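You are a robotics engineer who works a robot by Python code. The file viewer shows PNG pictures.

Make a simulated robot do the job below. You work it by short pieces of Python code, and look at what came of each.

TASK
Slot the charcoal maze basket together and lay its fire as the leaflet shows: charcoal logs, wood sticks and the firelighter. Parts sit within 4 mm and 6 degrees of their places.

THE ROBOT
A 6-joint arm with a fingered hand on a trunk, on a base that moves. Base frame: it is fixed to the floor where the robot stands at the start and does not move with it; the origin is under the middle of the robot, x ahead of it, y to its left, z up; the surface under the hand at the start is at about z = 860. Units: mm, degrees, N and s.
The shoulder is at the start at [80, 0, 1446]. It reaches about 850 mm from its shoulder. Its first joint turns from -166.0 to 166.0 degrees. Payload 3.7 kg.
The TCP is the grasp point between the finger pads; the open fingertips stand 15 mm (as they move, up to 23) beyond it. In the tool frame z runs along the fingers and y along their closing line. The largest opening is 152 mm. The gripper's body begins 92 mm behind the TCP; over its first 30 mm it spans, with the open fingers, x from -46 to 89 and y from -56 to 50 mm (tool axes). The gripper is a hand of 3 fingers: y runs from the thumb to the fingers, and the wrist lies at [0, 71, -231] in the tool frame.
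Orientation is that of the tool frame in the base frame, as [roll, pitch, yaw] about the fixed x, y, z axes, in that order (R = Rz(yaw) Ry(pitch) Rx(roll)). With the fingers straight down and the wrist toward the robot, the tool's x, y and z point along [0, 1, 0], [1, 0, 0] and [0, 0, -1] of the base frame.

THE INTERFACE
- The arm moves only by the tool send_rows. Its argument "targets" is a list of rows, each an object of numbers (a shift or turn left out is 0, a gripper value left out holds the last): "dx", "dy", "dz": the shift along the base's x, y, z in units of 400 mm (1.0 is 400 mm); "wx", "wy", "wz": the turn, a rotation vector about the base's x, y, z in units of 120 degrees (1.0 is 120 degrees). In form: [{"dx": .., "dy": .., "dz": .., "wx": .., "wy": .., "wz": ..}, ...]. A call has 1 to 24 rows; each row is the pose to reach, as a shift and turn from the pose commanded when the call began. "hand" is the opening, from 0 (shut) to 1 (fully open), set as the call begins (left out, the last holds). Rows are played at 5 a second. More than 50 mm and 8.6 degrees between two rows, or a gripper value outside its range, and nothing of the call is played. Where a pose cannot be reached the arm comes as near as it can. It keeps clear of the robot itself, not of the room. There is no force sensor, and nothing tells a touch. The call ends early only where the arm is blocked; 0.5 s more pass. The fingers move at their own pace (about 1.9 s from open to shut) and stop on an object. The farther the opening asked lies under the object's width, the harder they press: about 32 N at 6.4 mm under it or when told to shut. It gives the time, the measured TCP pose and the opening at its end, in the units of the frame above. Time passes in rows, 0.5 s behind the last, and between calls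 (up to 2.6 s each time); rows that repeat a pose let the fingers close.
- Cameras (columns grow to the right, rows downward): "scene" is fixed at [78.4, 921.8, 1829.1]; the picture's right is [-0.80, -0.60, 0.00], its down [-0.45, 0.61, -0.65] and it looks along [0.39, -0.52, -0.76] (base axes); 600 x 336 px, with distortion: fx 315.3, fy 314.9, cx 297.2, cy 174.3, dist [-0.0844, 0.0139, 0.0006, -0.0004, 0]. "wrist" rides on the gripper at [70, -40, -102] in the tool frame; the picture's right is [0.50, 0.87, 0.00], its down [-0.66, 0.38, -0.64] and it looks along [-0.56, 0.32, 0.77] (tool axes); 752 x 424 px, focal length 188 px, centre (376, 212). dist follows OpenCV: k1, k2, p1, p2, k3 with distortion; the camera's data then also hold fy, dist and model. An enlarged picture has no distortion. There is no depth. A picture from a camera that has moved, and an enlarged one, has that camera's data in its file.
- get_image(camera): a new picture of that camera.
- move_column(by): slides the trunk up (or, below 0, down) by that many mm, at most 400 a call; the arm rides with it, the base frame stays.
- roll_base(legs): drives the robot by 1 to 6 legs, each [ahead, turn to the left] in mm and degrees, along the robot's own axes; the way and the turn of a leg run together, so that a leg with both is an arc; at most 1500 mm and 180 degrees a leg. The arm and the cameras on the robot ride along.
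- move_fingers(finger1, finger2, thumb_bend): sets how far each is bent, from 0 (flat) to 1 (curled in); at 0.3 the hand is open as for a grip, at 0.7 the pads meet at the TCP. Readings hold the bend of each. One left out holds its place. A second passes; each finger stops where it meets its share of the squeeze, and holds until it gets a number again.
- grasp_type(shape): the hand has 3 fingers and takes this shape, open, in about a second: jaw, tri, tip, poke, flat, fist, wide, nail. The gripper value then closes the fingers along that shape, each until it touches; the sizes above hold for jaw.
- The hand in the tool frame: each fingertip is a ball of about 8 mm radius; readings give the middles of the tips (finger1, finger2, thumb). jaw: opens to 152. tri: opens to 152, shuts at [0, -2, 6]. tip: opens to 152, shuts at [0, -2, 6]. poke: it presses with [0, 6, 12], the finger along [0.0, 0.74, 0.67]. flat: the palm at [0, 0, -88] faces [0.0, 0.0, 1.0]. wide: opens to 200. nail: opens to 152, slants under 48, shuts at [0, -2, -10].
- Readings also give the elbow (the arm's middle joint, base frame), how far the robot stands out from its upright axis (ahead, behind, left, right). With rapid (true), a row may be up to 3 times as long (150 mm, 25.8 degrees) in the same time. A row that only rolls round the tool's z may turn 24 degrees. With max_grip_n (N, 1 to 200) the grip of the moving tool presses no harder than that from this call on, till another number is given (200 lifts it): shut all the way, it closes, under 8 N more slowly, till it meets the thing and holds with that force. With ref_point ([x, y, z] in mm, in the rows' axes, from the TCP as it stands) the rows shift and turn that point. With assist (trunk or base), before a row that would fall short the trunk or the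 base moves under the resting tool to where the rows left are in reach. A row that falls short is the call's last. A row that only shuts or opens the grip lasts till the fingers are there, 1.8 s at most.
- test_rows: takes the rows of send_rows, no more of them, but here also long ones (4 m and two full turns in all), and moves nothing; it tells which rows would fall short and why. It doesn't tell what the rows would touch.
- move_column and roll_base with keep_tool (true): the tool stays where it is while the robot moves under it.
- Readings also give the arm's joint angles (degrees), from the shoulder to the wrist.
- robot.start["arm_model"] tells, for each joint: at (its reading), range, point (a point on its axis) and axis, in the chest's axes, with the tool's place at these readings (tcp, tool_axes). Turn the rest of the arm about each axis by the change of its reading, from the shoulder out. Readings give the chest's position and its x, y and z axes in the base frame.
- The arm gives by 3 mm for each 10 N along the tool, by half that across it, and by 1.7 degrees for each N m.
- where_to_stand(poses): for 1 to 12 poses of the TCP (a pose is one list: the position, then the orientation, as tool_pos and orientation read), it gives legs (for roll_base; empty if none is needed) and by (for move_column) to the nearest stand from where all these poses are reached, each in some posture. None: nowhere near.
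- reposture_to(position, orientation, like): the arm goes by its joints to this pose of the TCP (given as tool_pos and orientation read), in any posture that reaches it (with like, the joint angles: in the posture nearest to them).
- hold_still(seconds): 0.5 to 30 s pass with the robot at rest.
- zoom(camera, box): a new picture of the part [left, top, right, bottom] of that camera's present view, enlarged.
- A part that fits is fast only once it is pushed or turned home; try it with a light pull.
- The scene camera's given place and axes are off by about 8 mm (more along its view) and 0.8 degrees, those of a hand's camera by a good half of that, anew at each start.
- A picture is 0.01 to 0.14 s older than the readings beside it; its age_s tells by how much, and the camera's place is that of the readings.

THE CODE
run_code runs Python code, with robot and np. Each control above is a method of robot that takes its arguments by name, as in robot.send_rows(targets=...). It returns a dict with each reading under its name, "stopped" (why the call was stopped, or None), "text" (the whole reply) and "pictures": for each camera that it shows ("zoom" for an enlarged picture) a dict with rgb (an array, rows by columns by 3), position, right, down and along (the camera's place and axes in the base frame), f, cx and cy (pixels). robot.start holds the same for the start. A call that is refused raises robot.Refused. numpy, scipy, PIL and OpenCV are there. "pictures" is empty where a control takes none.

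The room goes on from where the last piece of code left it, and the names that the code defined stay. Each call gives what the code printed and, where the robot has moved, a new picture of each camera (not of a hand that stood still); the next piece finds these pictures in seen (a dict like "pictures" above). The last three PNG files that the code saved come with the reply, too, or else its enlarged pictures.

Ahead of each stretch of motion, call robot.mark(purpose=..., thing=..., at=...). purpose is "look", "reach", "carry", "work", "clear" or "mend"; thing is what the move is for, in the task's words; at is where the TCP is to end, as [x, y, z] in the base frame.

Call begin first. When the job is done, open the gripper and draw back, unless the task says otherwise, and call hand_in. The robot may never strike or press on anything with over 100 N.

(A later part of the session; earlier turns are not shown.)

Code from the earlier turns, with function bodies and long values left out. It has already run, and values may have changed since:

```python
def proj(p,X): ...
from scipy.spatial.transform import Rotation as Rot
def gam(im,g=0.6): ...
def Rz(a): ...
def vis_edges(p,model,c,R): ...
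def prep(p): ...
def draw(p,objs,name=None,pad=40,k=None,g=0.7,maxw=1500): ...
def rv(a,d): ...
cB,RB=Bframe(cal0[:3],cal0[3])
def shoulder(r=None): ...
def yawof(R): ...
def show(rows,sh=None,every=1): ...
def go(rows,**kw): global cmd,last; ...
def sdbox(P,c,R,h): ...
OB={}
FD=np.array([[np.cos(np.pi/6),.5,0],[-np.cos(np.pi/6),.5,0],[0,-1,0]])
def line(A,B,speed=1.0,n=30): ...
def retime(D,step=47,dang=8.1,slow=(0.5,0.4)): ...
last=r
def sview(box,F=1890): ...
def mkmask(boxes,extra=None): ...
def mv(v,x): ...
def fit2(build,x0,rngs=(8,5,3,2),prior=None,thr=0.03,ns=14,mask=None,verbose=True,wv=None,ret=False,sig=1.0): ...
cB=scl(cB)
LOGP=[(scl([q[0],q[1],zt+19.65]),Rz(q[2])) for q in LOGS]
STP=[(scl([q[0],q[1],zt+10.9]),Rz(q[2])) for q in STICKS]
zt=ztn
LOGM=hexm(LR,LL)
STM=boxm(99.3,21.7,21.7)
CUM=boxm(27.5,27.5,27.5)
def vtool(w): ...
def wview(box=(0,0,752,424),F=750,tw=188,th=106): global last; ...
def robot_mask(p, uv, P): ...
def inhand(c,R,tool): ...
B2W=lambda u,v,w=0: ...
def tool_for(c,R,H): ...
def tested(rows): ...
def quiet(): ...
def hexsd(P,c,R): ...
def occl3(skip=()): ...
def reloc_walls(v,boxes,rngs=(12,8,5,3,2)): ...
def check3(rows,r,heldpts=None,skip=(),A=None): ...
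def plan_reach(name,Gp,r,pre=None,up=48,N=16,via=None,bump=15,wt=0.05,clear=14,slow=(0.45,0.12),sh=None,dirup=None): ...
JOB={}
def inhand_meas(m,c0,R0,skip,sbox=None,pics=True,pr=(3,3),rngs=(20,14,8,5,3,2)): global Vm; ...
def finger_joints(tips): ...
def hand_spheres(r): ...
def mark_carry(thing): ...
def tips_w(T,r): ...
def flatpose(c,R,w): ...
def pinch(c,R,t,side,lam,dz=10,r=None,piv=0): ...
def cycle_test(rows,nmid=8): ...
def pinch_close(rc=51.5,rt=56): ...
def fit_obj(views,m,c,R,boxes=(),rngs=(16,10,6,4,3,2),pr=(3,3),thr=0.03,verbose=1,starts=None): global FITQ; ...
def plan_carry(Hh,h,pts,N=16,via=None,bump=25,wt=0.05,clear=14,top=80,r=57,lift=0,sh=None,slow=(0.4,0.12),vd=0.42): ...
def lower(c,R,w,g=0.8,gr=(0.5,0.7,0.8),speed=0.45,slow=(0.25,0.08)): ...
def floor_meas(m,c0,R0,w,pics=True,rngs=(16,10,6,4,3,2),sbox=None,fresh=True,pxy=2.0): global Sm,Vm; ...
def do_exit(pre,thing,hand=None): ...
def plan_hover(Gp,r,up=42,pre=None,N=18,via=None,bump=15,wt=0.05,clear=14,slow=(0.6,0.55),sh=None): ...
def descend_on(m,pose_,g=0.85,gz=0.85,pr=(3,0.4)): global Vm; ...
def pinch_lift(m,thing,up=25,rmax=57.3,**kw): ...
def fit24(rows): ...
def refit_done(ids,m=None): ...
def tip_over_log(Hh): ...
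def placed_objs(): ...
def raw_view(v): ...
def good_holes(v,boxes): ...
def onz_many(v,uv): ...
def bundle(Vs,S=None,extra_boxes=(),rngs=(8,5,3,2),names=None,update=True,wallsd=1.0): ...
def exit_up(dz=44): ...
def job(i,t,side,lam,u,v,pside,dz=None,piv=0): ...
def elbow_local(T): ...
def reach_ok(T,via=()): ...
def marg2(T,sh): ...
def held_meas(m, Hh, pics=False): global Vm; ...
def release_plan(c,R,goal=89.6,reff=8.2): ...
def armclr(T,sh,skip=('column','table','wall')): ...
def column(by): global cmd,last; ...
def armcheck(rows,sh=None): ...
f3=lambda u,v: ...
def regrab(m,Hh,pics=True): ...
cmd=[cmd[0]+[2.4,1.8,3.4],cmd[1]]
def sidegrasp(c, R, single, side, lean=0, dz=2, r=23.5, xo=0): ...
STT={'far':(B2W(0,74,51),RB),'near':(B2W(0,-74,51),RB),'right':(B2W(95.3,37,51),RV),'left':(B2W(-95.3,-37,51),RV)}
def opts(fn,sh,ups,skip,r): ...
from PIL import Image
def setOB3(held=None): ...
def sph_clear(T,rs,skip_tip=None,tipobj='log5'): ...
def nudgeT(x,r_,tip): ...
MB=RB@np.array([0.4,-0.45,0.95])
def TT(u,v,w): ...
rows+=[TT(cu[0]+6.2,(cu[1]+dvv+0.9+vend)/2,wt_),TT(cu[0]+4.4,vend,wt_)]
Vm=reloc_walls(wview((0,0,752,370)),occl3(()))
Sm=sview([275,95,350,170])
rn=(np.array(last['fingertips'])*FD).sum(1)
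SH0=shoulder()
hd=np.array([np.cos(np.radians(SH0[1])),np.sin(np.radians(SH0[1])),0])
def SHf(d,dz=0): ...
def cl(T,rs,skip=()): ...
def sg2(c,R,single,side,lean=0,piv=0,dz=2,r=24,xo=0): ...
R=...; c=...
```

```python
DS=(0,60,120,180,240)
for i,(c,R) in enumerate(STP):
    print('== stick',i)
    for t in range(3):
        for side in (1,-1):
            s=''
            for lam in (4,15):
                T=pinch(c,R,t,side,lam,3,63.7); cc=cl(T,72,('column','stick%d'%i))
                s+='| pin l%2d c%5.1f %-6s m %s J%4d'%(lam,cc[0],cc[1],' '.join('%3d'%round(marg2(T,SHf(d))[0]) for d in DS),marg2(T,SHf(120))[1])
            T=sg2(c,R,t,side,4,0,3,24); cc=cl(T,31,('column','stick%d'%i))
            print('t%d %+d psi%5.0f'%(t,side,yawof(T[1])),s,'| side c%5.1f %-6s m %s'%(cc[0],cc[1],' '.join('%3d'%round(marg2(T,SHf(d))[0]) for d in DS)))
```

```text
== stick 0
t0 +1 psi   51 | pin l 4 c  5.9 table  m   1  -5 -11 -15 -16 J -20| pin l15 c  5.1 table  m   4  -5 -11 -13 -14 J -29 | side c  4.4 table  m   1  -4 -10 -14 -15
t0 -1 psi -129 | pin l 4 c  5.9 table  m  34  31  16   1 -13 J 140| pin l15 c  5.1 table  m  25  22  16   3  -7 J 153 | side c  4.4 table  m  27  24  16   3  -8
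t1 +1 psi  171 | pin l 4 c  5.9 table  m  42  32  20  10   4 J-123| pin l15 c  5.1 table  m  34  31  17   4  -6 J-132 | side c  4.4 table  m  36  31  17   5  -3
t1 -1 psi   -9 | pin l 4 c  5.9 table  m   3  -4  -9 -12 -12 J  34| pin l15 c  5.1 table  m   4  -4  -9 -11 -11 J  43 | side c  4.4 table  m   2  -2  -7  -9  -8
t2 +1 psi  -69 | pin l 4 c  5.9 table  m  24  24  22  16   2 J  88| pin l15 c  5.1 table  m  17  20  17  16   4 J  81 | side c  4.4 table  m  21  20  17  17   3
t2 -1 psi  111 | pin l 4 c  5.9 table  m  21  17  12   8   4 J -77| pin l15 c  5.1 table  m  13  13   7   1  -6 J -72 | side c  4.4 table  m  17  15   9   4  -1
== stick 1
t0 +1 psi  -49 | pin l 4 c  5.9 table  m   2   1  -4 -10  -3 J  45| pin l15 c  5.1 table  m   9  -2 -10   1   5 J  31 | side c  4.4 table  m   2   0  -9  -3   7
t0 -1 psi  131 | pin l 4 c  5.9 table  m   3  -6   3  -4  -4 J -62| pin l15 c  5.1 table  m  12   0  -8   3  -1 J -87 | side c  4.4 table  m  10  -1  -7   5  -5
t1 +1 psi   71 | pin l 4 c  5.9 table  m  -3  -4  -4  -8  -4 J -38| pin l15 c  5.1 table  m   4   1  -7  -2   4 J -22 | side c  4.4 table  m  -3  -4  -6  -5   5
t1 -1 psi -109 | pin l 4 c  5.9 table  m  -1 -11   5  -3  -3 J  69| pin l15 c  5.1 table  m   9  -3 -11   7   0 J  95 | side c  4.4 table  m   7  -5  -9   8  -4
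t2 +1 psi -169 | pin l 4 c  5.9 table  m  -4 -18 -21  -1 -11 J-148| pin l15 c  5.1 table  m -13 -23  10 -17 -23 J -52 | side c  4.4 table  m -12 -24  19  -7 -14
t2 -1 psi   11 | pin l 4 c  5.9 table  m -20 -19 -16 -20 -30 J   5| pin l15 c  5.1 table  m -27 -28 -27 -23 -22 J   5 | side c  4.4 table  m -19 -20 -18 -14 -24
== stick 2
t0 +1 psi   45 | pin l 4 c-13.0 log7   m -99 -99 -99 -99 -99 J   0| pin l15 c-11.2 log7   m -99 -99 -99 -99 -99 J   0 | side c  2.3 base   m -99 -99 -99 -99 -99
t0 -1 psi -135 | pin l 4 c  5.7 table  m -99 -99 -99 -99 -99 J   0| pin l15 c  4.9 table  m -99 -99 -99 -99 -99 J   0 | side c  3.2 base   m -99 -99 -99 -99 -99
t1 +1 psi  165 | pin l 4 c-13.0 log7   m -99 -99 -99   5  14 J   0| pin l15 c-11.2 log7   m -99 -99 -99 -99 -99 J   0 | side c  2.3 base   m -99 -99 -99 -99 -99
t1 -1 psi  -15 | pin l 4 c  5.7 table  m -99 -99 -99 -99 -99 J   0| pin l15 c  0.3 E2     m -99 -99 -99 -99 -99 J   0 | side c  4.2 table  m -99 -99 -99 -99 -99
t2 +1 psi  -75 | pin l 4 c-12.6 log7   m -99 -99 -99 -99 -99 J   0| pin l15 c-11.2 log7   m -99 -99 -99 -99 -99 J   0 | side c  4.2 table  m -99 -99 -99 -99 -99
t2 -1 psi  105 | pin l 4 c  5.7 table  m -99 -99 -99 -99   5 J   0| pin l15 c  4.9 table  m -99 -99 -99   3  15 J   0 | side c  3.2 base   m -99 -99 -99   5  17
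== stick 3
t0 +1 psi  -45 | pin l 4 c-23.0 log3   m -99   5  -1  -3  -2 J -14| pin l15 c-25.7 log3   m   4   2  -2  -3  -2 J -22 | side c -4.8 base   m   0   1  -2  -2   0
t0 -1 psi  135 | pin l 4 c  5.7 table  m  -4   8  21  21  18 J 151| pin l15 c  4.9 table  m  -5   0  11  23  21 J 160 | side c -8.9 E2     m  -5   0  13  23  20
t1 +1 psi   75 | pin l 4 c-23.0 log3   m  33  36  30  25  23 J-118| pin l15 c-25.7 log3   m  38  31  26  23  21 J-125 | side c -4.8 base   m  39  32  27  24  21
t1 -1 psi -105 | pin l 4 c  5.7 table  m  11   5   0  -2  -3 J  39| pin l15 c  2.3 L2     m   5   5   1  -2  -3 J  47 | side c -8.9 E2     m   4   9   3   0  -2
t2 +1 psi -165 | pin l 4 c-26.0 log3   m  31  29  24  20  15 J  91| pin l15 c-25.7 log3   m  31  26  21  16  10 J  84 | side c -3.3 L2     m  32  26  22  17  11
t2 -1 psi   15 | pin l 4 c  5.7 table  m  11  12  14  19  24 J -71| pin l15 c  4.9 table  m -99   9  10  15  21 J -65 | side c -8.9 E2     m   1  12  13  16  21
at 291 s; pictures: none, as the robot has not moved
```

```python
def sjob(i,tgt,kind,t,side,pside,lam=0,dz=1.5,xo=0,piv=0,r=None):
    c,R=STP[i]; G=pinch(c,R,t,side,lam,dz,r or 63.7,piv) if kind=='pinch' else sg2(c,R,t,side,lam,piv,dz,r or 24,xo)
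    u,v,w=RB.T@(STT[tgt][0]-cB); JOB.clear()
    JOB.update(i=i,name='stick%d'%i,t=t,side=side,lam=lam,u=u,v=v,w=50.85,G=G,H0=inhand(c,R,G),Rp=STT[tgt][1]@Rz(0 if side==pside else 180),kind=kind,tgt=tgt)
    JOB['T']=tool_for(B2W(u,v,50.85),JOB['Rp'],JOB['H0']); return JOB
def stpts(Hh):
    P=np.array([[x,y,z] for x in np.linspace(-49.6,49.6,9) for y in(-10.85,10.85) for z in(-10.85,10.85)]); return Hh[0]+P@Hh[1].T
def rep_job(sh,ro,rp):
    G,T=JOB['G'],JOB['T']; up=lambda X,d:(X[0]+[0,0,d],X[1])
    print(JOB['name'],JOB['tgt'],'pick psi %.0f c %.1f %s'%(yawof(G[1]),*cl(G,ro,('column',JOB['name']))),[tuple(np.round(marg2(up(G,d),sh)).astype(int).tolist()) for d in(0,50)],'| place psi %.0f c %.1f %s'%(yawof(T[1]),*cl(T,rp,('column',))),[tuple(np.round(marg2(up(T,d),sh)).astype(int).tolist()) for d in(0,45)])
setOB3()
for lam in(10,14,17): sjob(0,'near','pinch',2,1,1,lam); rep_job(SH0,73,68)
for lam in(14,18,22): sjob(1,'far','pinch',0,-1,-1,lam); rep_job(SH0,73,68)
for xo in(-20,-14,14,20):
    for ln in(-4,0,4): print(xo,ln,end=' '); sjob(3,'left','side',2,-1,-1,ln,3,xo); rep_job(SHf(120),29,27)
for d in(90,120,150,180,210):
    for dz in(0,-45,-90): print(d,dz,end=' '); sjob(2,'right','side',2,-1,-1,6,3,0); rep_job(SHf(d,dz),31,27)
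```

```text
stick0 near pick psi -69 c 3.9 table [(20, 77), (18, 87)] | place psi -163 c 0.5 D1 [(37, 122), (37, 128)]
stick0 near pick psi -69 c 3.6 table [(17, 74), (17, 85)] | place psi -163 c 3.9 log1 [(35, 119), (35, 126)]
stick0 near pick psi -69 c 3.3 table [(15, 72), (16, 83)] | place psi -163 c 3.7 log1 [(33, 116), (34, 123)]
stick1 far pick psi 131 c 3.5 table [(11, -106), (8, -113)] | place psi 137 c 3.9 log6 [(18, -147), (20, -152)]
stick1 far pick psi 131 c 3.2 table [(15, -110), (6, -116)] | place psi 137 c 3.7 log6 [(12, -145), (21, -151)]
stick1 far pick psi 131 c 2.9 table [(12, -113), (3, -119)] | place psi 137 c 3.4 log6 [(5, -143), (16, -150)]
-20 -4 stick3 left pick psi 15 c 0.1 base [(13, -71), (4, -77)] | place psi 107 c 1.4 E1 [(15, -128), (17, -133)]
-20 0 stick3 left pick psi 15 c -1.2 base [(12, -68), (3, -76)] | place psi 107 c 0.1 E1 [(12, -124), (14, -129)]
-20 4 stick3 left pick psi 15 c -2.8 base [(10, -66), (2, -74)] | place psi 107 c -1.0 E1 [(10, -119), (12, -126)]
-14 -4 stick3 left pick psi 15 c 0.4 base [(14, -71), (4, -77)] | place psi 107 c 1.4 E1 [(16, -127), (18, -132)]
-14 0 stick3 left pick psi 15 c -1.0 base [(12, -68), (3, -76)] | place psi 107 c 0.1 E1 [(13, -123), (15, -129)]
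-14 4 stick3 left pick psi 15 c -2.7 base [(11, -66), (2, -74)] | place psi 107 c -1.0 E1 [(11, -119), (13, -125)]
14 -4 stick3 left pick psi 15 c 1.4 base [(17, -70), (7, -77)] | place psi 107 c 1.5 E1 [(21, -124), (20, -129)]
14 0 stick3 left pick psi 15 c 0.2 base [(16, -68), (6, -75)] | place psi 107 c 0.2 E1 [(19, -121), (21, -127)]
14 4 stick3 left pick psi 15 c -3.2 E2 [(15, -65), (5, -74)] | place psi 107 c -0.9 E1 [(17, -117), (19, -123)]
20 -4 stick3 left pick psi 15 c 1.7 base [(17, -70), (8, -77)] | place psi 107 c 1.5 E1 [(22, -124), (19, -129)]
20 0 stick3 left pick psi 15 c 0.3 base [(17, -68), (7, -75)] | place psi 107 c 0.2 E1 [(20, -120), (21, -126)]
20 4 stick3 left pick psi 15 c -2.0 base [(16, -65), (6, -73)] | place psi 107 c -0.8 E1 [(18, -117), (20, -123)]
90 0 stick2 right pick psi 105 c 2.2 base [(-99, 0), (-99, 0)] | place psi 107 c 2.5 E2 [(41, -126), (40, -132)]
90 -45 stick2 right pick psi 105 c 2.2 base [(-99, 0), (11, -125)] | place psi 107 c 2.5 E2 [(40, -132), (34, -137)]
90 -90 stick2 right pick psi 105 c 2.2 base [(9, -124), (21, -132)] | place psi 107 c 2.5 E2 [(34, -137), (27, -141)]
120 0 stick2 right pick psi 105 c 2.2 base [(-99, 0), (7, -122)] | place psi 107 c 2.5 E2 [(42, -130), (37, -135)]
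120 -45 stick2 right pick psi 105 c 2.2 base [(6, -120), (19, -131)] | place psi 107 c 2.5 E2 [(37, -135), (32, -140)]
120 -90 stick2 right pick psi 105 c 2.2 base [(18, -130), (30, -137)] | place psi 107 c 2.5 E2 [(32, -140), (26, -145)]
150 0 stick2 right pick psi 105 c 2.2 base [(0, -106), (15, -129)] | place psi 107 c 2.5 E2 [(38, -134), (33, -139)]
150 -45 stick2 right pick psi 105 c 2.2 base [(14, -128), (27, -136)] | place psi 107 c 2.5 E2 [(33, -139), (28, -144)]
150 -90 stick2 right pick psi 105 c 2.2 base [(26, -135), (31, -141)] | place psi 107 c 2.5 E2 [(28, -144), (24, -148)]
180 0 stick2 right pick psi 105 c 2.2 base [(7, -122), (22, -134)] | place psi 107 c 2.5 E2 [(34, -138), (29, -143)]
180 -45 stick2 right pick psi 105 c 2.2 base [(21, -134), (31, -141)] | place psi 107 c 2.5 E2 [(29, -143), (25, -147)]
180 -90 stick2 right pick psi 105 c 2.2 base [(32, -140), (27, -145)] | place psi 107 c 2.5 E2 [(25, -147), (21, -151)]
210 0 stick2 right pick psi 105 c 2.2 base [(13, -130), (29, -140)] | place psi 107 c 2.5 E2 [(30, -142), (25, -147)]
210 -45 stick2 right pick psi 105 c 2.2 base [(27, -139), (27, -145)] | place psi 107 c 2.5 E2 [(25, -147), (21, -151)]
210 -90 stick2 right pick psi 105 c 2.2 base [(27, -145), (23, -149)] | place psi 107 c 2.5 E2 [(21, -151), (18, -154)]
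at 291 s; pictures: none, as the robot has not moved
```

```python
pre=line(cmd,(cmd[0]+RB@[0,0.5,44],cmd[1]),0.8); setOB3(); check3(retime(pre),46)
do_exit(pre,'charcoal log')
sjob(0,'near','pinch',2,1,1,14,dz=2.0)
MBz=np.array([0,0,0.6])
rows=plan_reach('stick0',(JOB['G'][0]-MBz,JOB['G'][1]),72,up=40); show(rows,every=2); tested(rows); armcheck(rows); print([round(marg2(x,shoulder())[0]) for x in rows])
Sm=sview([275,95,350,170]); out=bundle([reloc_walls(wview((0,0,752,370)),occl3(()))],Sm,names=['log%d'%i for i in range(9)],wallsd=0.6,update=True); draw(Sm,out[1][6:],'b.png',pad=120,maxw=900,g=0.55)
```

```text
clear: 1log5 5D1
t 291.5 pos [672.4  22.3 984. ] err [-2.1   0.35  1.29] rot [-0.32  0.06  0.18] w 74.8 stop None
  r [45.95 46.56 46.1 ] z [6.3 6.4 6. ] q [ 46.  24.  75.  51. -85. 118.]
free: {'len': 362.8, 'rot': 74.1, 'tilt': 16.1, 'clear': -6.4, 'ends': -6.4, 'mid': 9.7, 'jm': 15.8}
13 rows
clear: 9D1 11D1 21D1 33D1 22E1 20L1 37L1 55stick0 32stick0 23stick0 7stick0 4stick0 4table
0 [674.  42. 990.] T [ 254. -134.] yaw -138 tilt 16 (array([ 44.,  24.,  76.,  52., -87., 117.]), 28)
2 [ 668.  111. 1002.] T [266. -66.] yaw -122 tilt 15 (array([ 36.,  23.,  81.,  54., -94., 113.]), 21)
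4 [ 653.  189. 1000.] T [271.  14.] yaw -105 tilt 15 (array([ 26.,  22.,  83.,  55., -99., 107.]), 16)
6 [627. 273. 972.] T [268. 102.] yaw -89 tilt 15 (array([ 15.,  20.,  79.,  55., -98.,  99.]), 17)
8 [598. 346. 936.] T [259. 179.] yaw -73 tilt 14 (array([  4.,  21.,  70.,  54., -96.,  88.]), 19)
10 [596. 351. 906.] T [258. 185.] yaw -69 tilt 14 (array([  3.,  24.,  59.,  53., -93.,  79.]), 22)
12 [596. 351. 886.] T [258. 185.] yaw -69 tilt 14 (array([  3.,  25.,  52.,  53., -90.,  74.]), 25)
arm clear 114 fat
[28, 24, 21, 18, 16, 16, 17, 18, 19, 19, 22, 19, 17]
n 493 med 0.29 inl 0.79 sd 
cam corr [ 1.81  0.66  0.65 -0.09  0.16 -0.01]
holes [0]
n 2106 med 0.18 inl 0.88 sd 
cam [ 1.61  0.45  0.81 -0.06  0.09 -0.04]
walls {'L1': [-0.1, -0.1, 0.0, 0.0], 'L2': [-0.3, 0.0, 0.0, -0.0], 'E1': [0.1, -0.1, 0.1, -0.1], 'E2': [0.0, 0.0, -0.1, 0.0], 'D1': [-0.0, -0.1, 0.1, -0.0], 'D2': [-0.1, 0.0, -0.1, -0.0]}
  log0 [90.2 -0.1 20. ] yaw 0.6
  log1 [-88.2 -74.2  20. ] yaw 0.4
  log2 [  2.5 -73.5  20. ] yaw -0.6
  log3 [ 91.2 -73.1  20. ] yaw 0.3
  log4 [-91.   -0.9  20. ] yaw -1.6
  log5 [ 1.3  1.4 20. ] yaw 0.2
  log6 [-91.6  73.4  20. ] yaw -1.3
  log7 [89.  74.5 20. ] yaw 1.2
  log8 [-0.9 71.3 20. ] yaw -1.3
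at 291 s; pictures: scene, wrist, b.png
```

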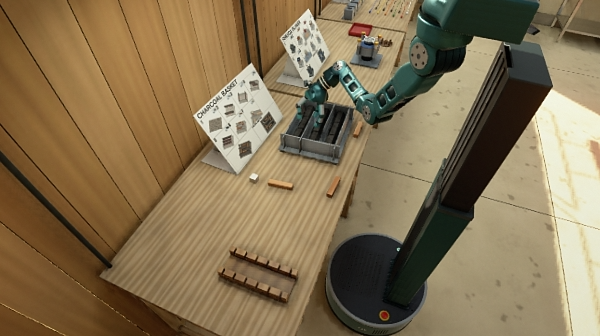

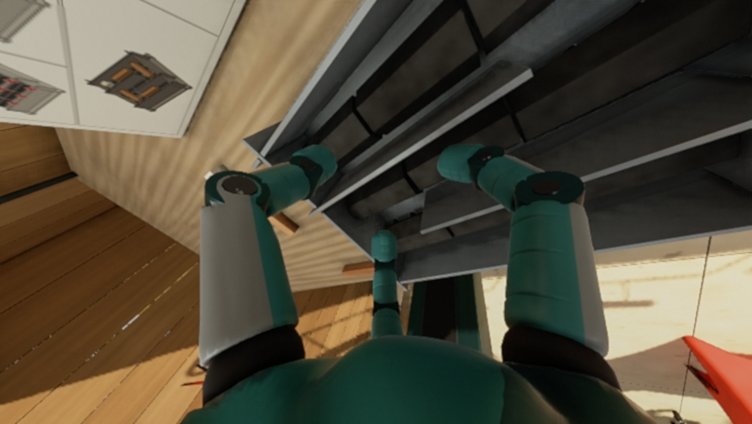

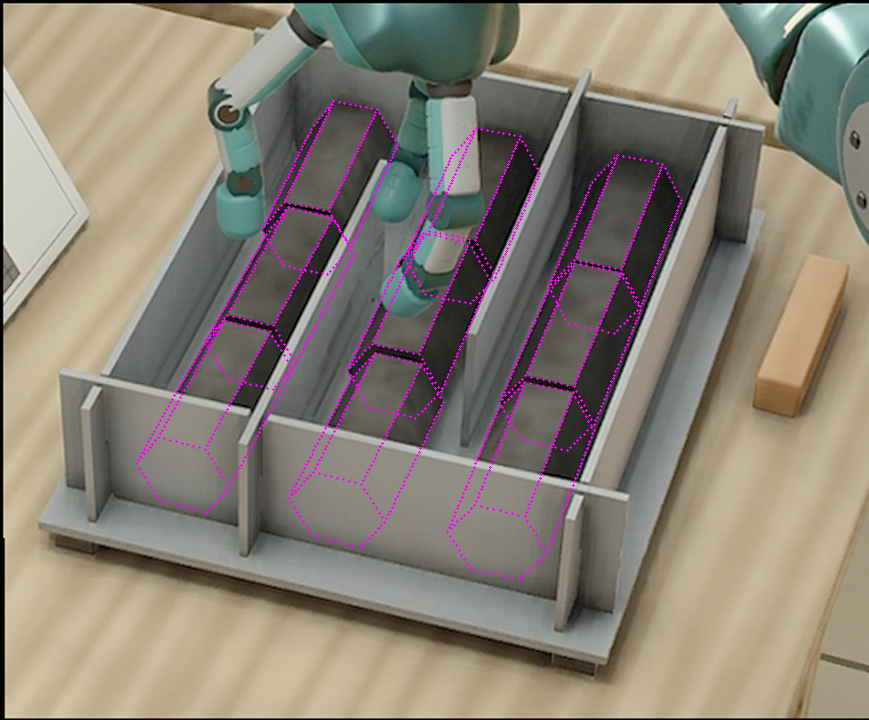

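```python
z=robot.zoom(camera='wrist',box=[70,35,210,125]); Image.fromarray(z['pictures']['zoom']['rgb']).save('b.png')
robot.mark(purpose='reach',thing='wood stick',at=JOB['G'][0].tolist())
go(rows,hand=128/152)
H=inhand_meas(STM,*STP[0],('stick0',))
```

```text
t 294.5 pos [597.4 351.1 887.2] err [1.34 0.14 0.87] rot [-0.32  0.2  -0.24] w 127.6 stop None
  r [71.85 72.32 72.5 ] z [7.5 5.7 5.8] q [  3.  25.  53.  53. -90.  75.]
obj corr [ 1.03 -0.17 -1.95 -2.2   0.67 -0.29] score 109 n 142 inl 0.92
in hand - plan [1.62 0.9  1.21] (object axes [ 1.62 -0.58 -1.39] ) rot [-2.03  0.7  -0.03]
at 294 s; pictures: scene, wrist, b.png, a.png
```

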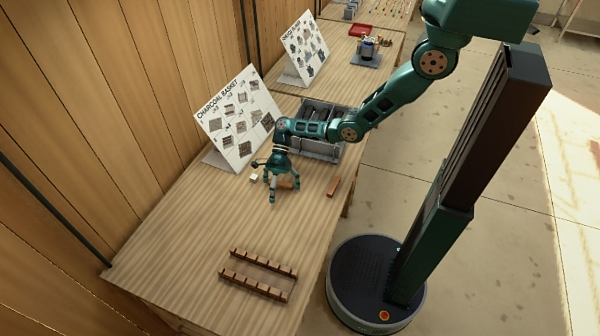

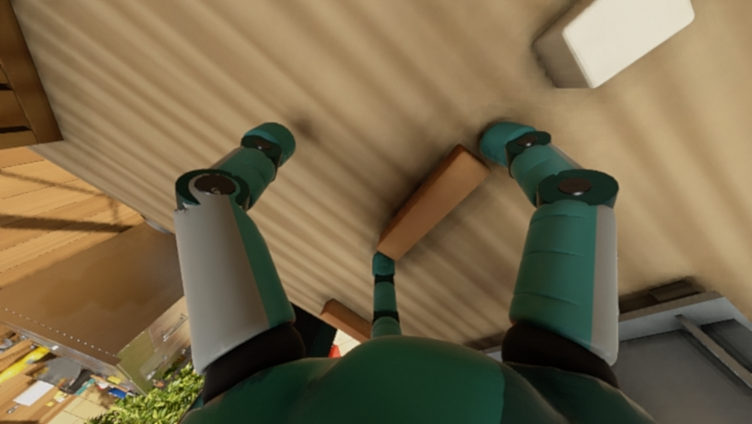

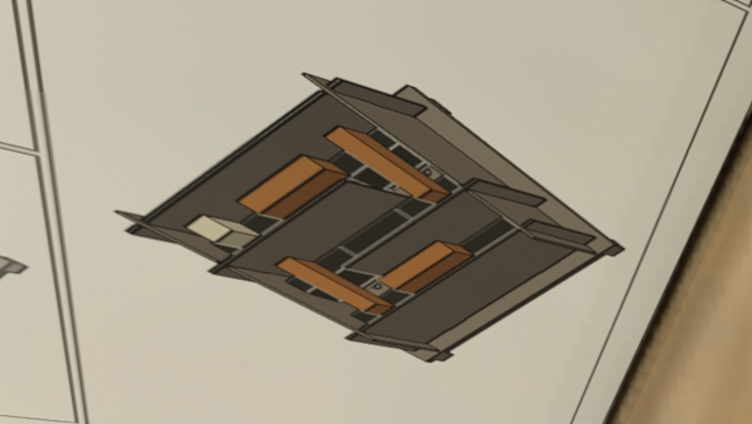

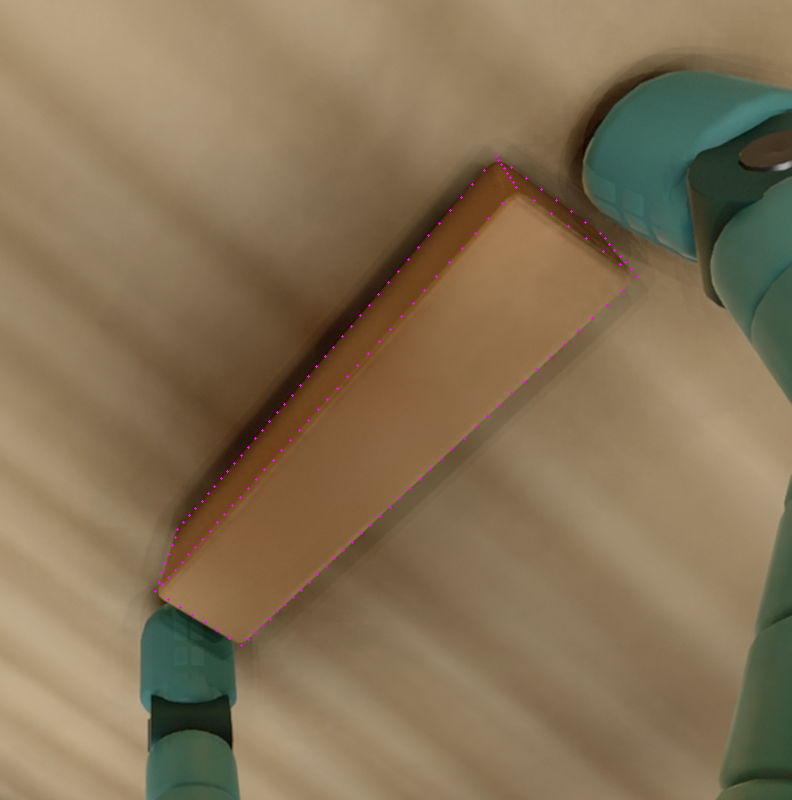

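```python
_ve=vis_edges
def vis_edges(p,model,c,R):
    if len(model)==2: return _ve(p,model,c,R)
    V,E,(I,J,N1,N2)=model; d=(R.T@(p['position']-c))[None]-(V[I]+V[J])/2; a=(N1*d).sum(1); b=(N2*d).sum(1)
    return [(k,I[k],J[k],True) for k in np.nonzero((a>0)!=(b>0))[0]]
def rbox(h,rho,n=6):
    h=np.array(h,float); V=[];E=[]; e=np.eye(3)
    for ax in range(3):
        a,b=[k for k in range(3) if k!=ax]
        for sa in(1,-1):
            for sb in(1,-1):
                nf=lambda t:e[a]*sa*np.cos(np.clip(t,0,np.pi/2))+e[b]*sb*np.sin(np.clip(t,0,np.pi/2)); dt=np.pi/2/n
                for k in range(n+1):
                    q=e[a]*sa*(h[a]-rho)+e[b]*sb*(h[b]-rho)+rho*nf(k*dt); V+=[q-e[ax]*(h[ax]-rho),q+e[ax]*(h[ax]-rho)]; E.append((len(V)-2,len(V)-1,nf((k-.5)*dt),nf((k+.5)*dt)))
    return np.array(V),E,tuple(np.array([x[i] for x in E]) for i in range(4))
Vm=wview((0,0,752,370)); prep(Vm)
S1=sview([245,165,305,200]); prep(S1)
z=robot.zoom(camera='wrist',box=[430,130,510,185]); Image.fromarray(gam(z['pictures']['zoom']['rgb'],0.7)).save('c.png')
z=robot.zoom(camera='wrist',box=[520,0,700,100]); Image.fromarray(z['pictures']['zoom']['rgb']).save('b.png')
c0,R0=STP[0]; bx=occl3(('stick0',)); msk=mkmask(bx,robot_mask)
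for rho in(1.0,1.5,2.0,2.5,3.0):
    def build(x):
        h=np.array([49.8+x[3],10.9+x[4],10.9+x[4]]); return [mv(Vm,np.r_[x[5:8],0,0,0]),S1],[(rbox(h,rho),np.r_[c0[:2]+x[:2],zt+h[2]],Rz(x[2])@flatpose(c0,R0,0)[1])]
    x=fit2(build,np.zeros(8),rngs=(10,6,4,3,2),mask=msk,prior=lambda x:x/np.array([3,3,2,1,1,1,1,1]),ns=40); print(rho,x,2*(49.8+x[3]),2*(10.9+x[4]))
vs,o=build(x); draw(vs[0],o,'a.png',pad=60,maxw=1000)
```

```text
n 213 med 0.12 inl 0.95 sd 
1.0 [ 1.51 -0.39 -0.06 -0.47 -0.27  0.18 -1.75 -1.41] 98.6579093405391 21.25848614154636
n 208 med 0.1 inl 0.96 sd 
1.5 [ 1.46 -0.32 -0.06 -0.36 -0.16  0.19 -1.6  -1.26] 98.87927419191351 21.48975427061901
n 202 med 0.09 inl 0.95 sd 
2.0 [ 1.34 -0.26 -0.07 -0.19 -0.03  0.18 -1.42 -1.  ] 99.21653063593709 21.7387690362171
n 207 med 0.1 inl 0.94 sd 
2.5 [ 1.69  0.02 -0.06 -0.81  0.14  1.74 -0.38 -0.16] 97.97979912753823 22.076531556887296
n 207 med 0.1 inl 0.94 sd 
3.0 [ 1.61  0.09 -0.05 -0.69  0.26  1.74 -0.23  0.01] 98.22611633310105 22.31288170005925
at 294 s; pictures: c.png, b.png, a.png
```

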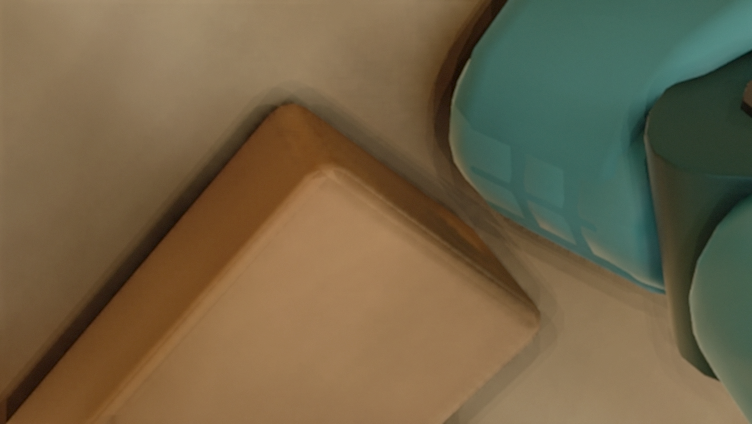

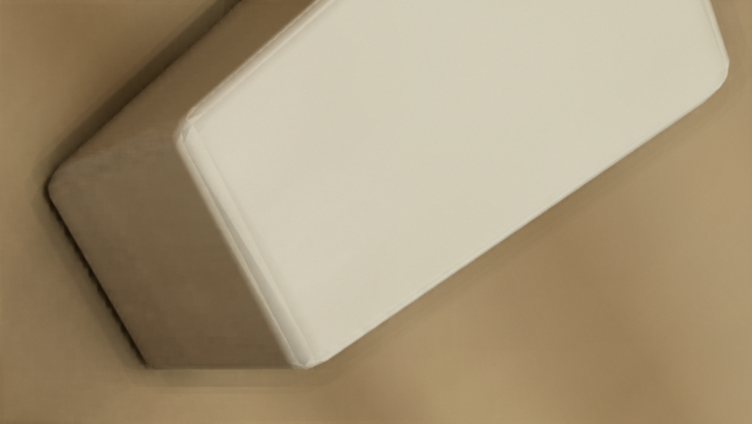

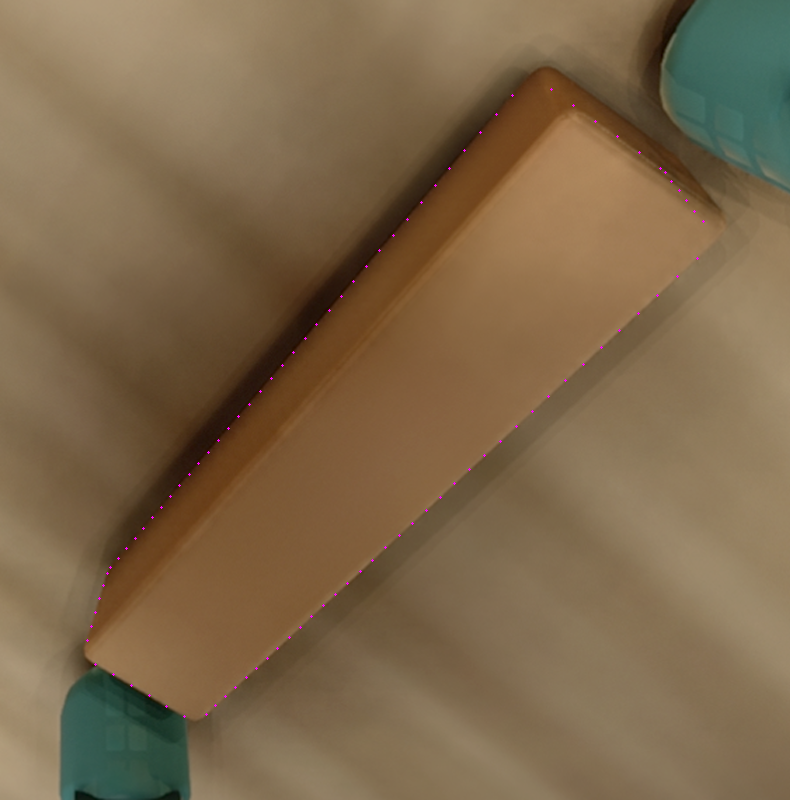

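```python
STM0,CUM0=STM,CUM
STM=rbox([49.9,10.95,10.95],1.8); CUM=rbox([14,14,14],1.8)
H=inhand_meas(STM,*flatpose(*STP[0],zt+10.95-cB[2]),('stick0',),pr=([3,3,3],[0.3,0.3,2]))
pt,Rt=Vm['tool']; print('tool',pt,'cmd',cmd[0],'stick',pt+Rt@H[0])
print('tips in stick frame',np.array([H[1].T@(FD[k]*63.7+[0,0,6]-H[0]) for k in range(3)]))
```

```text
obj corr [ 0.4   0.07 -0.8   0.06 -0.03 -0.05] score 79 n 87 inl 0.98
in hand - plan [0.99 0.42 0.25] (object axes [ 0.99 -0.34 -0.34] ) rot [0.21 0.   0.22]
tool [595.46 351.23 886.28] cmd [596.06 350.96 886.33] stick [607.08 323.73 870.49]
tips in stick frame [[ 54.17   0.14   2.34]
 [-56.16   0.57   2.34]
 [ -0.64  93.15  25.12]]
at 294 s; pictures: a.png
```

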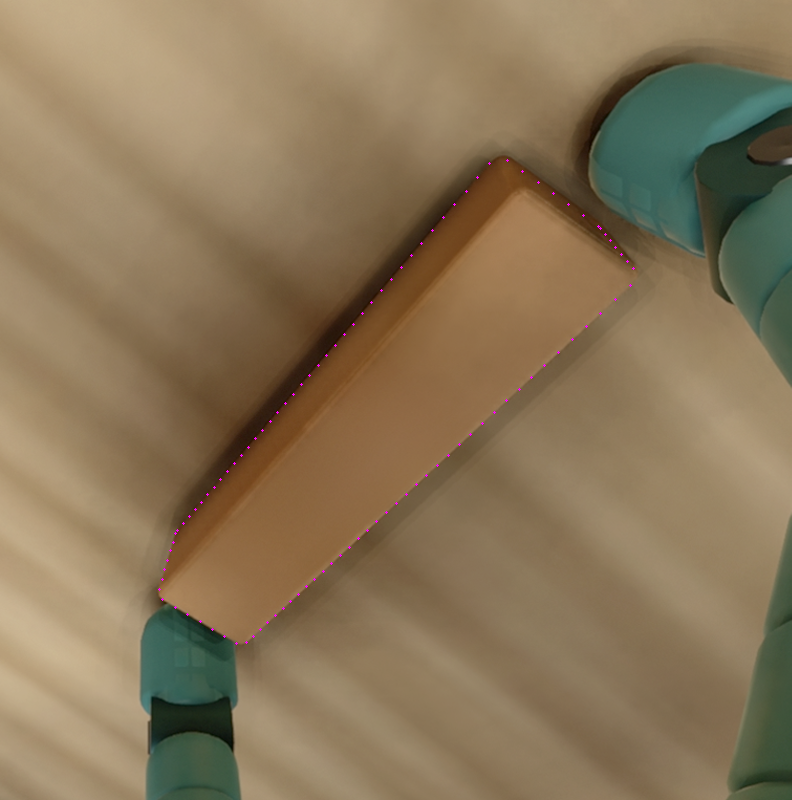

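```python
H=pinch_lift(STM,'wood stick',up=30,rmax=66.5,rc=59.8,rt=66)
rn=(np.array(last['fingertips'])*FD).sum(1); print('tips in stick frame',np.array([H[1].T@(FD[k]*rn[k]+[0,0,6]-H[0]) for k in range(3)]))
```

```text
t 295.5 pos [597.8 351.5 887.2] err [1.74 0.54 0.87] rot [-0.32  0.2  -0.24] w 98.6 stop None
  r [64.32 65.03 66.9 ] z [5.1 4.5 7.1] q [  3.  25.  53.  53. -90.  75.]
  bend [0.41, 0.41, 0.39]
obj corr [-0.26  2.01  3.32  0.94 -0.24 -0.12] score 76 n 80 inl 1.00
in hand - plan [ 0.86 -1.62 -2.62] (object axes [0.86 0.94 2.93] ) rot [ 1.31 -0.22  0.4 ]
t 296.5 pos [595.  350.5 916.3] err [-1.06 -0.46 -0.03] rot [-0.28  0.11  0.26] w 98.8 stop None
  r [64.32 63.54 66.9 ] z [5.1 5.9 7.1] q [  3.  23.  63.  53. -95.  81.]
obj corr [-1.81 -1.09 -6.61 -4.16  0.43 -0.42] score 68 n 76 inl 0.99
in hand - plan [1.   0.47 4.46] (object axes [ 1.    0.63 -4.44] ) rot [-2.62  0.28 -0.2 ]
tips in stick frame [[ 54.68  -1.04   6.59]
 [-56.06  -1.03   6.14]
 [ -1.48  93.7   34.64]]
at 297 s; pictures: scene, wrist, z.png, a.png
```

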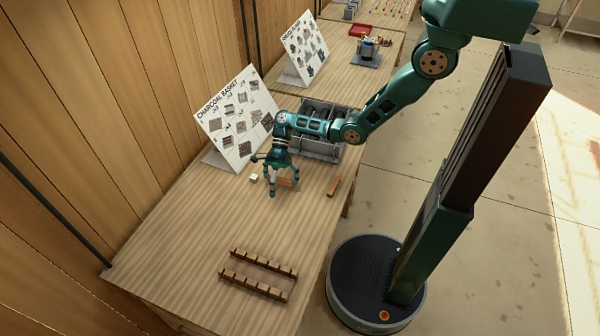

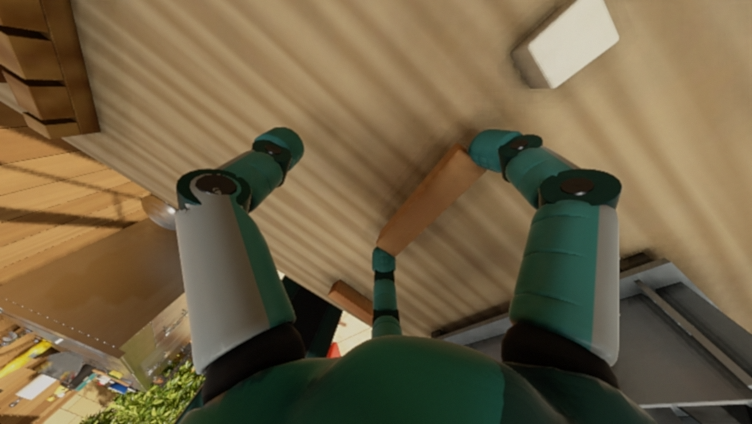

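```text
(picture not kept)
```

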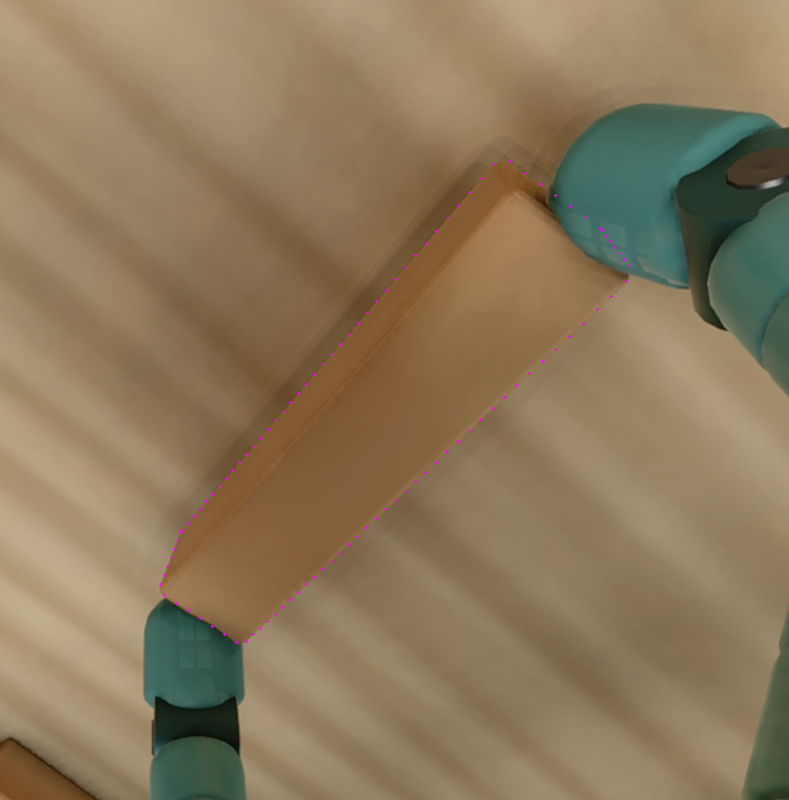

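```python
def vis_edges(p,model,c,R):
    if len(model)==2: return _ve(p,model,c,R)
    V,E,(I,J,N1,N2)=model; d=(R.T@(p['position']-c))[None]-(V[I]+V[J])/2; d/=np.linalg.norm(d,axis=1)[:,None]; a=(N1*d).sum(1); b=(N2*d).sum(1)
    out=[(k,I[k],J[k],True) for k in np.nonzero((a>0)!=(b>0))[0]]
    for e in range(12):
        if a[7*e]>0.06 and b[7*e+6]>0.06: out.append((7*e+3,I[7*e+3],J[7*e+3],False))
    return out
pt,Rt=Vm['tool']; H0=JOB['H0']
def box_around(X,rad=14):
    s=seen['scene'] if 'scene' in seen else robot.start['pictures']['scene']; q=proj(s,np.array(X)); return [int(q[0]-rad*1.78),int(q[1]-rad),int(q[0]+rad*1.78),int(q[1]+rad)]
c0,R0=pt+Rt@H0[0],Rt@H0[1]; S1=sview(box_around(c0,18))
for views in([Vm],[Vm,S1]):
    c,R=fit_obj(views,STM,c0,R0,boxes=occl3(('stick0',)),rngs=(12,8,5,3,2),pr=([2,2,3],[2,1,1])); Hh=inhand(c,R,(pt,Rt))
    print(H0[1].T@(Hh[0]-H0[0]),np.degrees(Rot.from_matrix(H0[1].T@Hh[1]).as_rotvec()))
draw(Vm,[(STM,c,R)],'a.png',pad=60,maxw=1000); draw(S1,[(STM,c,R)],'b.png',pad=100,maxw=800)
```

```text
obj corr [-0.32  0.58 -4.54 -2.63 -0.48  0.12] score 94 n 109 inl 1.00
[-0.32  0.58 -4.54] [-2.63 -0.48  0.12]
obj corr [ 1.39  0.67 -4.33 -2.7   0.44 -0.21] score 148 n 180 inl 0.93
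[ 1.39  0.67 -4.33] [-2.7   0.44 -0.21]
at 297 s; pictures: a.png, b.png
```

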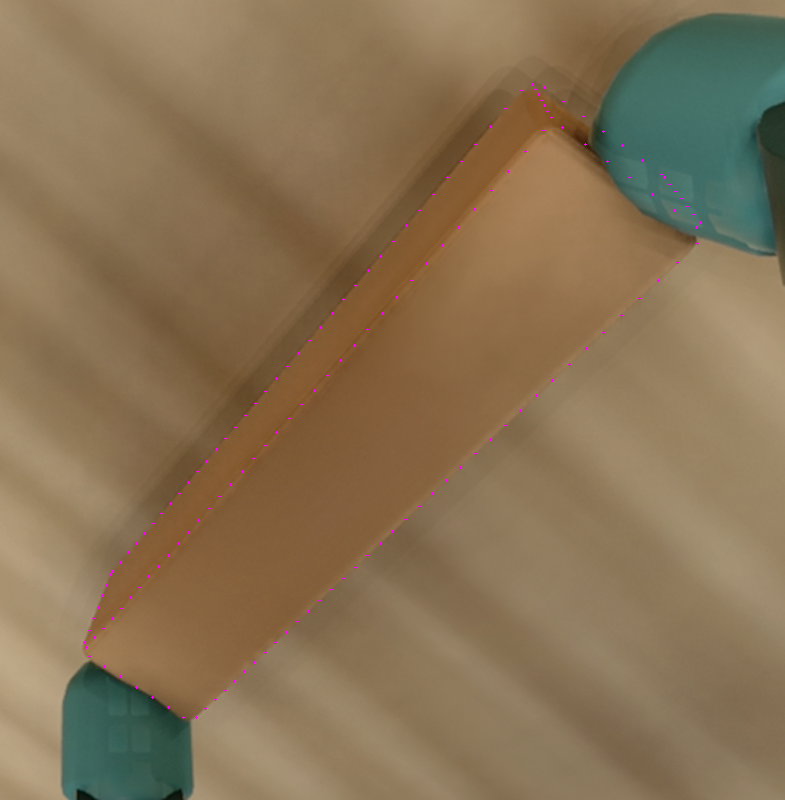

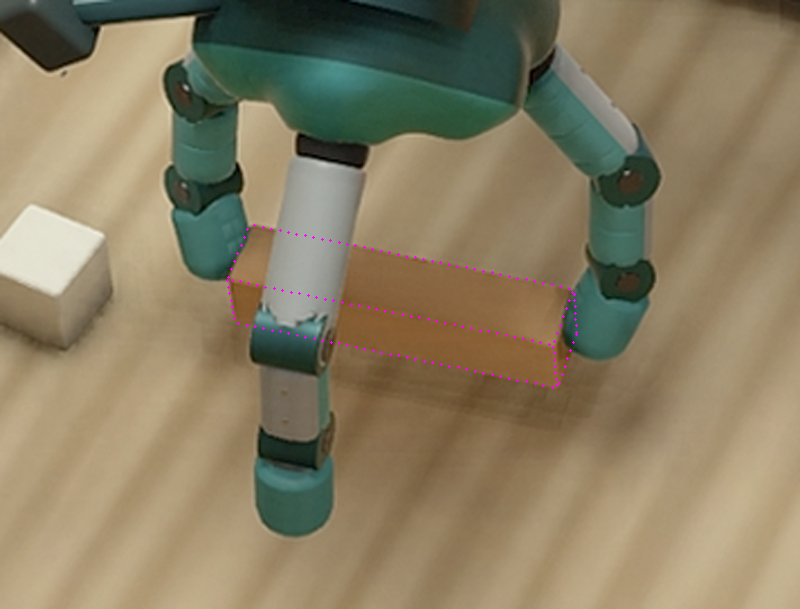

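```python
H=Hh; JOB['w']=51.0
rows=plan_carry(H,12,stpts(H),N=16,clear=20,top=46,r=65,lift=0,bump=20,slow=(0.4,0.15))
show(rows,every=3); tested(rows); armcheck(rows)
assert min(marg2(x,shoulder())[0] for x in rows)>5
mark_carry('wood stick'); go(rows)
c,R,H=held_meas(STM,H,pics=True)
rn=(np.array(last['fingertips'])*FD).sum(1); print(tips_w(vtool(Vm),rn))
```

```text
free: {'len': 414.1, 'rot': 93.8, 'tilt': 16.1, 'clear': 15.8, 'ends': 15.8, 'mid': 19.2, 'jm': 16.0}
15 rows
clear: 27h:table 40h:table 59h:table 49h:D1 20h:D1 21h:D1 20h:E1 20h:E1 20h:E1 21h:D2 21h:D2 25h:D2 24h:D2 21h:log3 12h:log3
0 [597. 347. 927.] T [258. 180.] yaw -73 tilt 14 (array([  4.,  21.,  69.,  54., -94.,  86.]), 21)
3 [611. 234. 987.] T [243.  68.] yaw -97 tilt 14 (array([ 21.,  13.,  93.,  55., -99., 103.]), 16)
6 [ 616.  116. 1003.] T [216. -47.] yaw -121 tilt 16 (array([ 39.,  10., 100.,  55., -95., 110.]), 20)
9 [ 615.    5. 1003.] T [ 187. -154.] yaw -146 tilt 16 (array([ 52.,  10., 100.,  52., -87., 116.]), 28)
12 [614. -34. 989.] T [ 176. -191.] yaw -162 tilt 16 (array([ 55.,   8.,  99.,  46., -75., 124.]), 40)
14 [614. -34. 964.] T [ 176. -191.] yaw -162 tilt 16 (array([ 55.,   8.,  95.,  47., -72., 120.]), 43)
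arm clear 147 fat
t 300.1 pos [616.  -33.2 963.3] err [ 2.22  0.39 -0.99] rot [-0.4   0.11 -0.12] w 98.7 stop None
  r [64.32 63.54 66.9 ] z [5.1 5.9 7.1] q [ 54.   8.  95.  46. -72. 120.]
obj corr [ 1.23  1.    2.72 -2.21 -0.82  0.18] score 108 n 119 inl 0.96
moved in the grip [1.23 1.   2.72]
n 380 med 0.43 inl 0.91 sd 
cam corr [ 1.03 -0.48  1.37  0.09  0.02  0.02]
vision-cmd [0.65 0.24 0.14] object uvw [  2.01 -72.8   65.99] rot [-3.58 -1.07  0.18]
[[ 55.04 -74.77  70.18]
 [-55.69 -74.8   68.94]
 [ -1.33  20.56  95.69]]
at 300 s; pictures: scene, wrist, a.png
```

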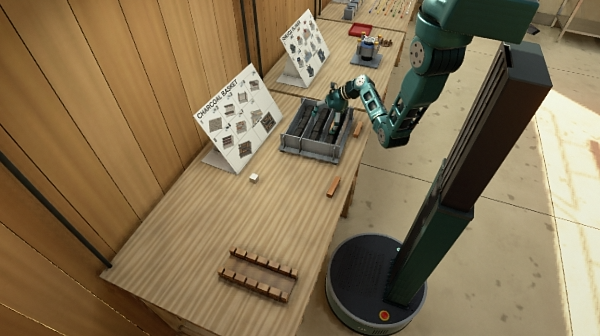

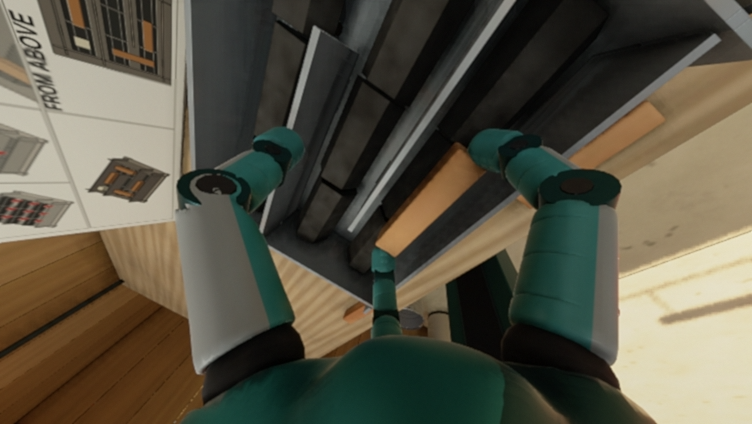

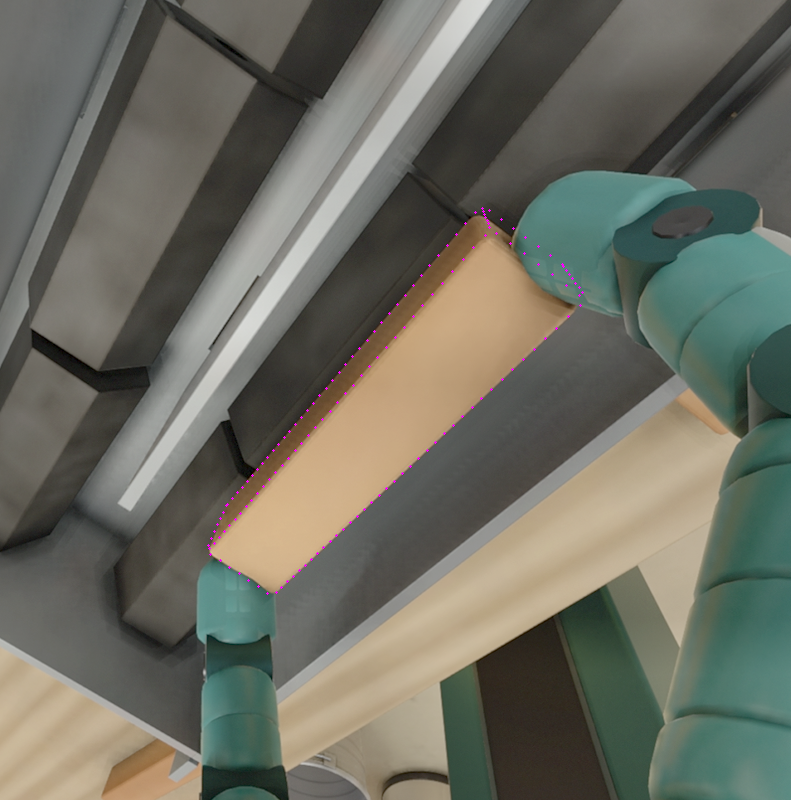

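```python
def held2(m,Hh,pics=True,fresh=True,px=0.5,sb=None,prr=(2.5,1.0,0.8)):
    global Vm,Sm
    pt,Rt=cmd[0]+MB,cmd[1]; c0,R0=pt+Rt@Hh[0],Rt@Hh[1]
    if fresh: Vm=reloc_walls(wview((0,0,752,370)),occl3((JOB['name'],))+[(c0,R0,m[0].max(0))])
    pv,Rv=vtool(Vm); c0,R0=pv+Rv@Hh[0],Rv@Hh[1]; rn=(np.array(last['fingertips'])*FD).sum(1); tp=np.array([pv+Rv@(FD[k]*rn[k]+[0,0,6]) for k in range(3)]); pr=[1.5,1.5,4]
    if JOB['kind']=='pinch': ks=[k for k in range(3) if k!=JOB['t']]; c0=c0+R0[:,0]*((tp[ks].mean(0)-c0)@R0[:,0]); pr[0]=px
    Sm=sview(sb or box_around(c0,20)); rg=(12,8,5,3,2)
    c,R=fit_obj([Vm,Sm],m,c0,R0,boxes=occl3((JOB['name'],)),pr=(pr,list(prr)),starts=[(np.zeros(6),rg),(np.zeros(6),rg[2:])]+[(np.r_[0,0,a,0,0,0],rg[1:]) for a in(3,-3,-6)])
    Hn=inhand(c,R,(pv,Rv)); print('moved in the grip',Hh[1].T@(Hn[0]-Hh[0]),'vision-cmd',RB.T@(pv-cmd[0]))
    print('object uvw',RB.T@(c-cB),'rot',np.degrees(RB.T@Rot.from_matrix(R@JOB['Rp'].T).as_rotvec())); print('tips',((tp-cB)@RB).round(1).tolist())
    if pics: draw(Vm,[(m,c,R)],'a.png',pad=120,maxw=1000,g=0.7); draw(Sm,[(m,c,R)],'b.png',pad=120,maxw=800,g=0.7)
    else: quiet()
    return c,R,Hn
c,R,H=held2(STM,Hh)
```

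```text
n 379 med 0.43 inl 0.91 sd 
cam corr [ 1.03 -0.48  1.37  0.09  0.02  0.02]
obj corr [ 0.47  0.2   0.3   0.07 -0.63  0.15] score 137 n 151 inl 0.99
moved in the grip [-0.63  0.2   0.3 ] vision-cmd [0.65 0.24 0.14]
object uvw [  0.17 -73.66  63.59] rot [-1.3  -0.88  0.16]
tips [[55.0, -74.8, 70.2], [-55.7, -74.8, 68.9], [-1.3, 20.6, 95.7]]
at 300 s; pictures: a.png, b.png
```

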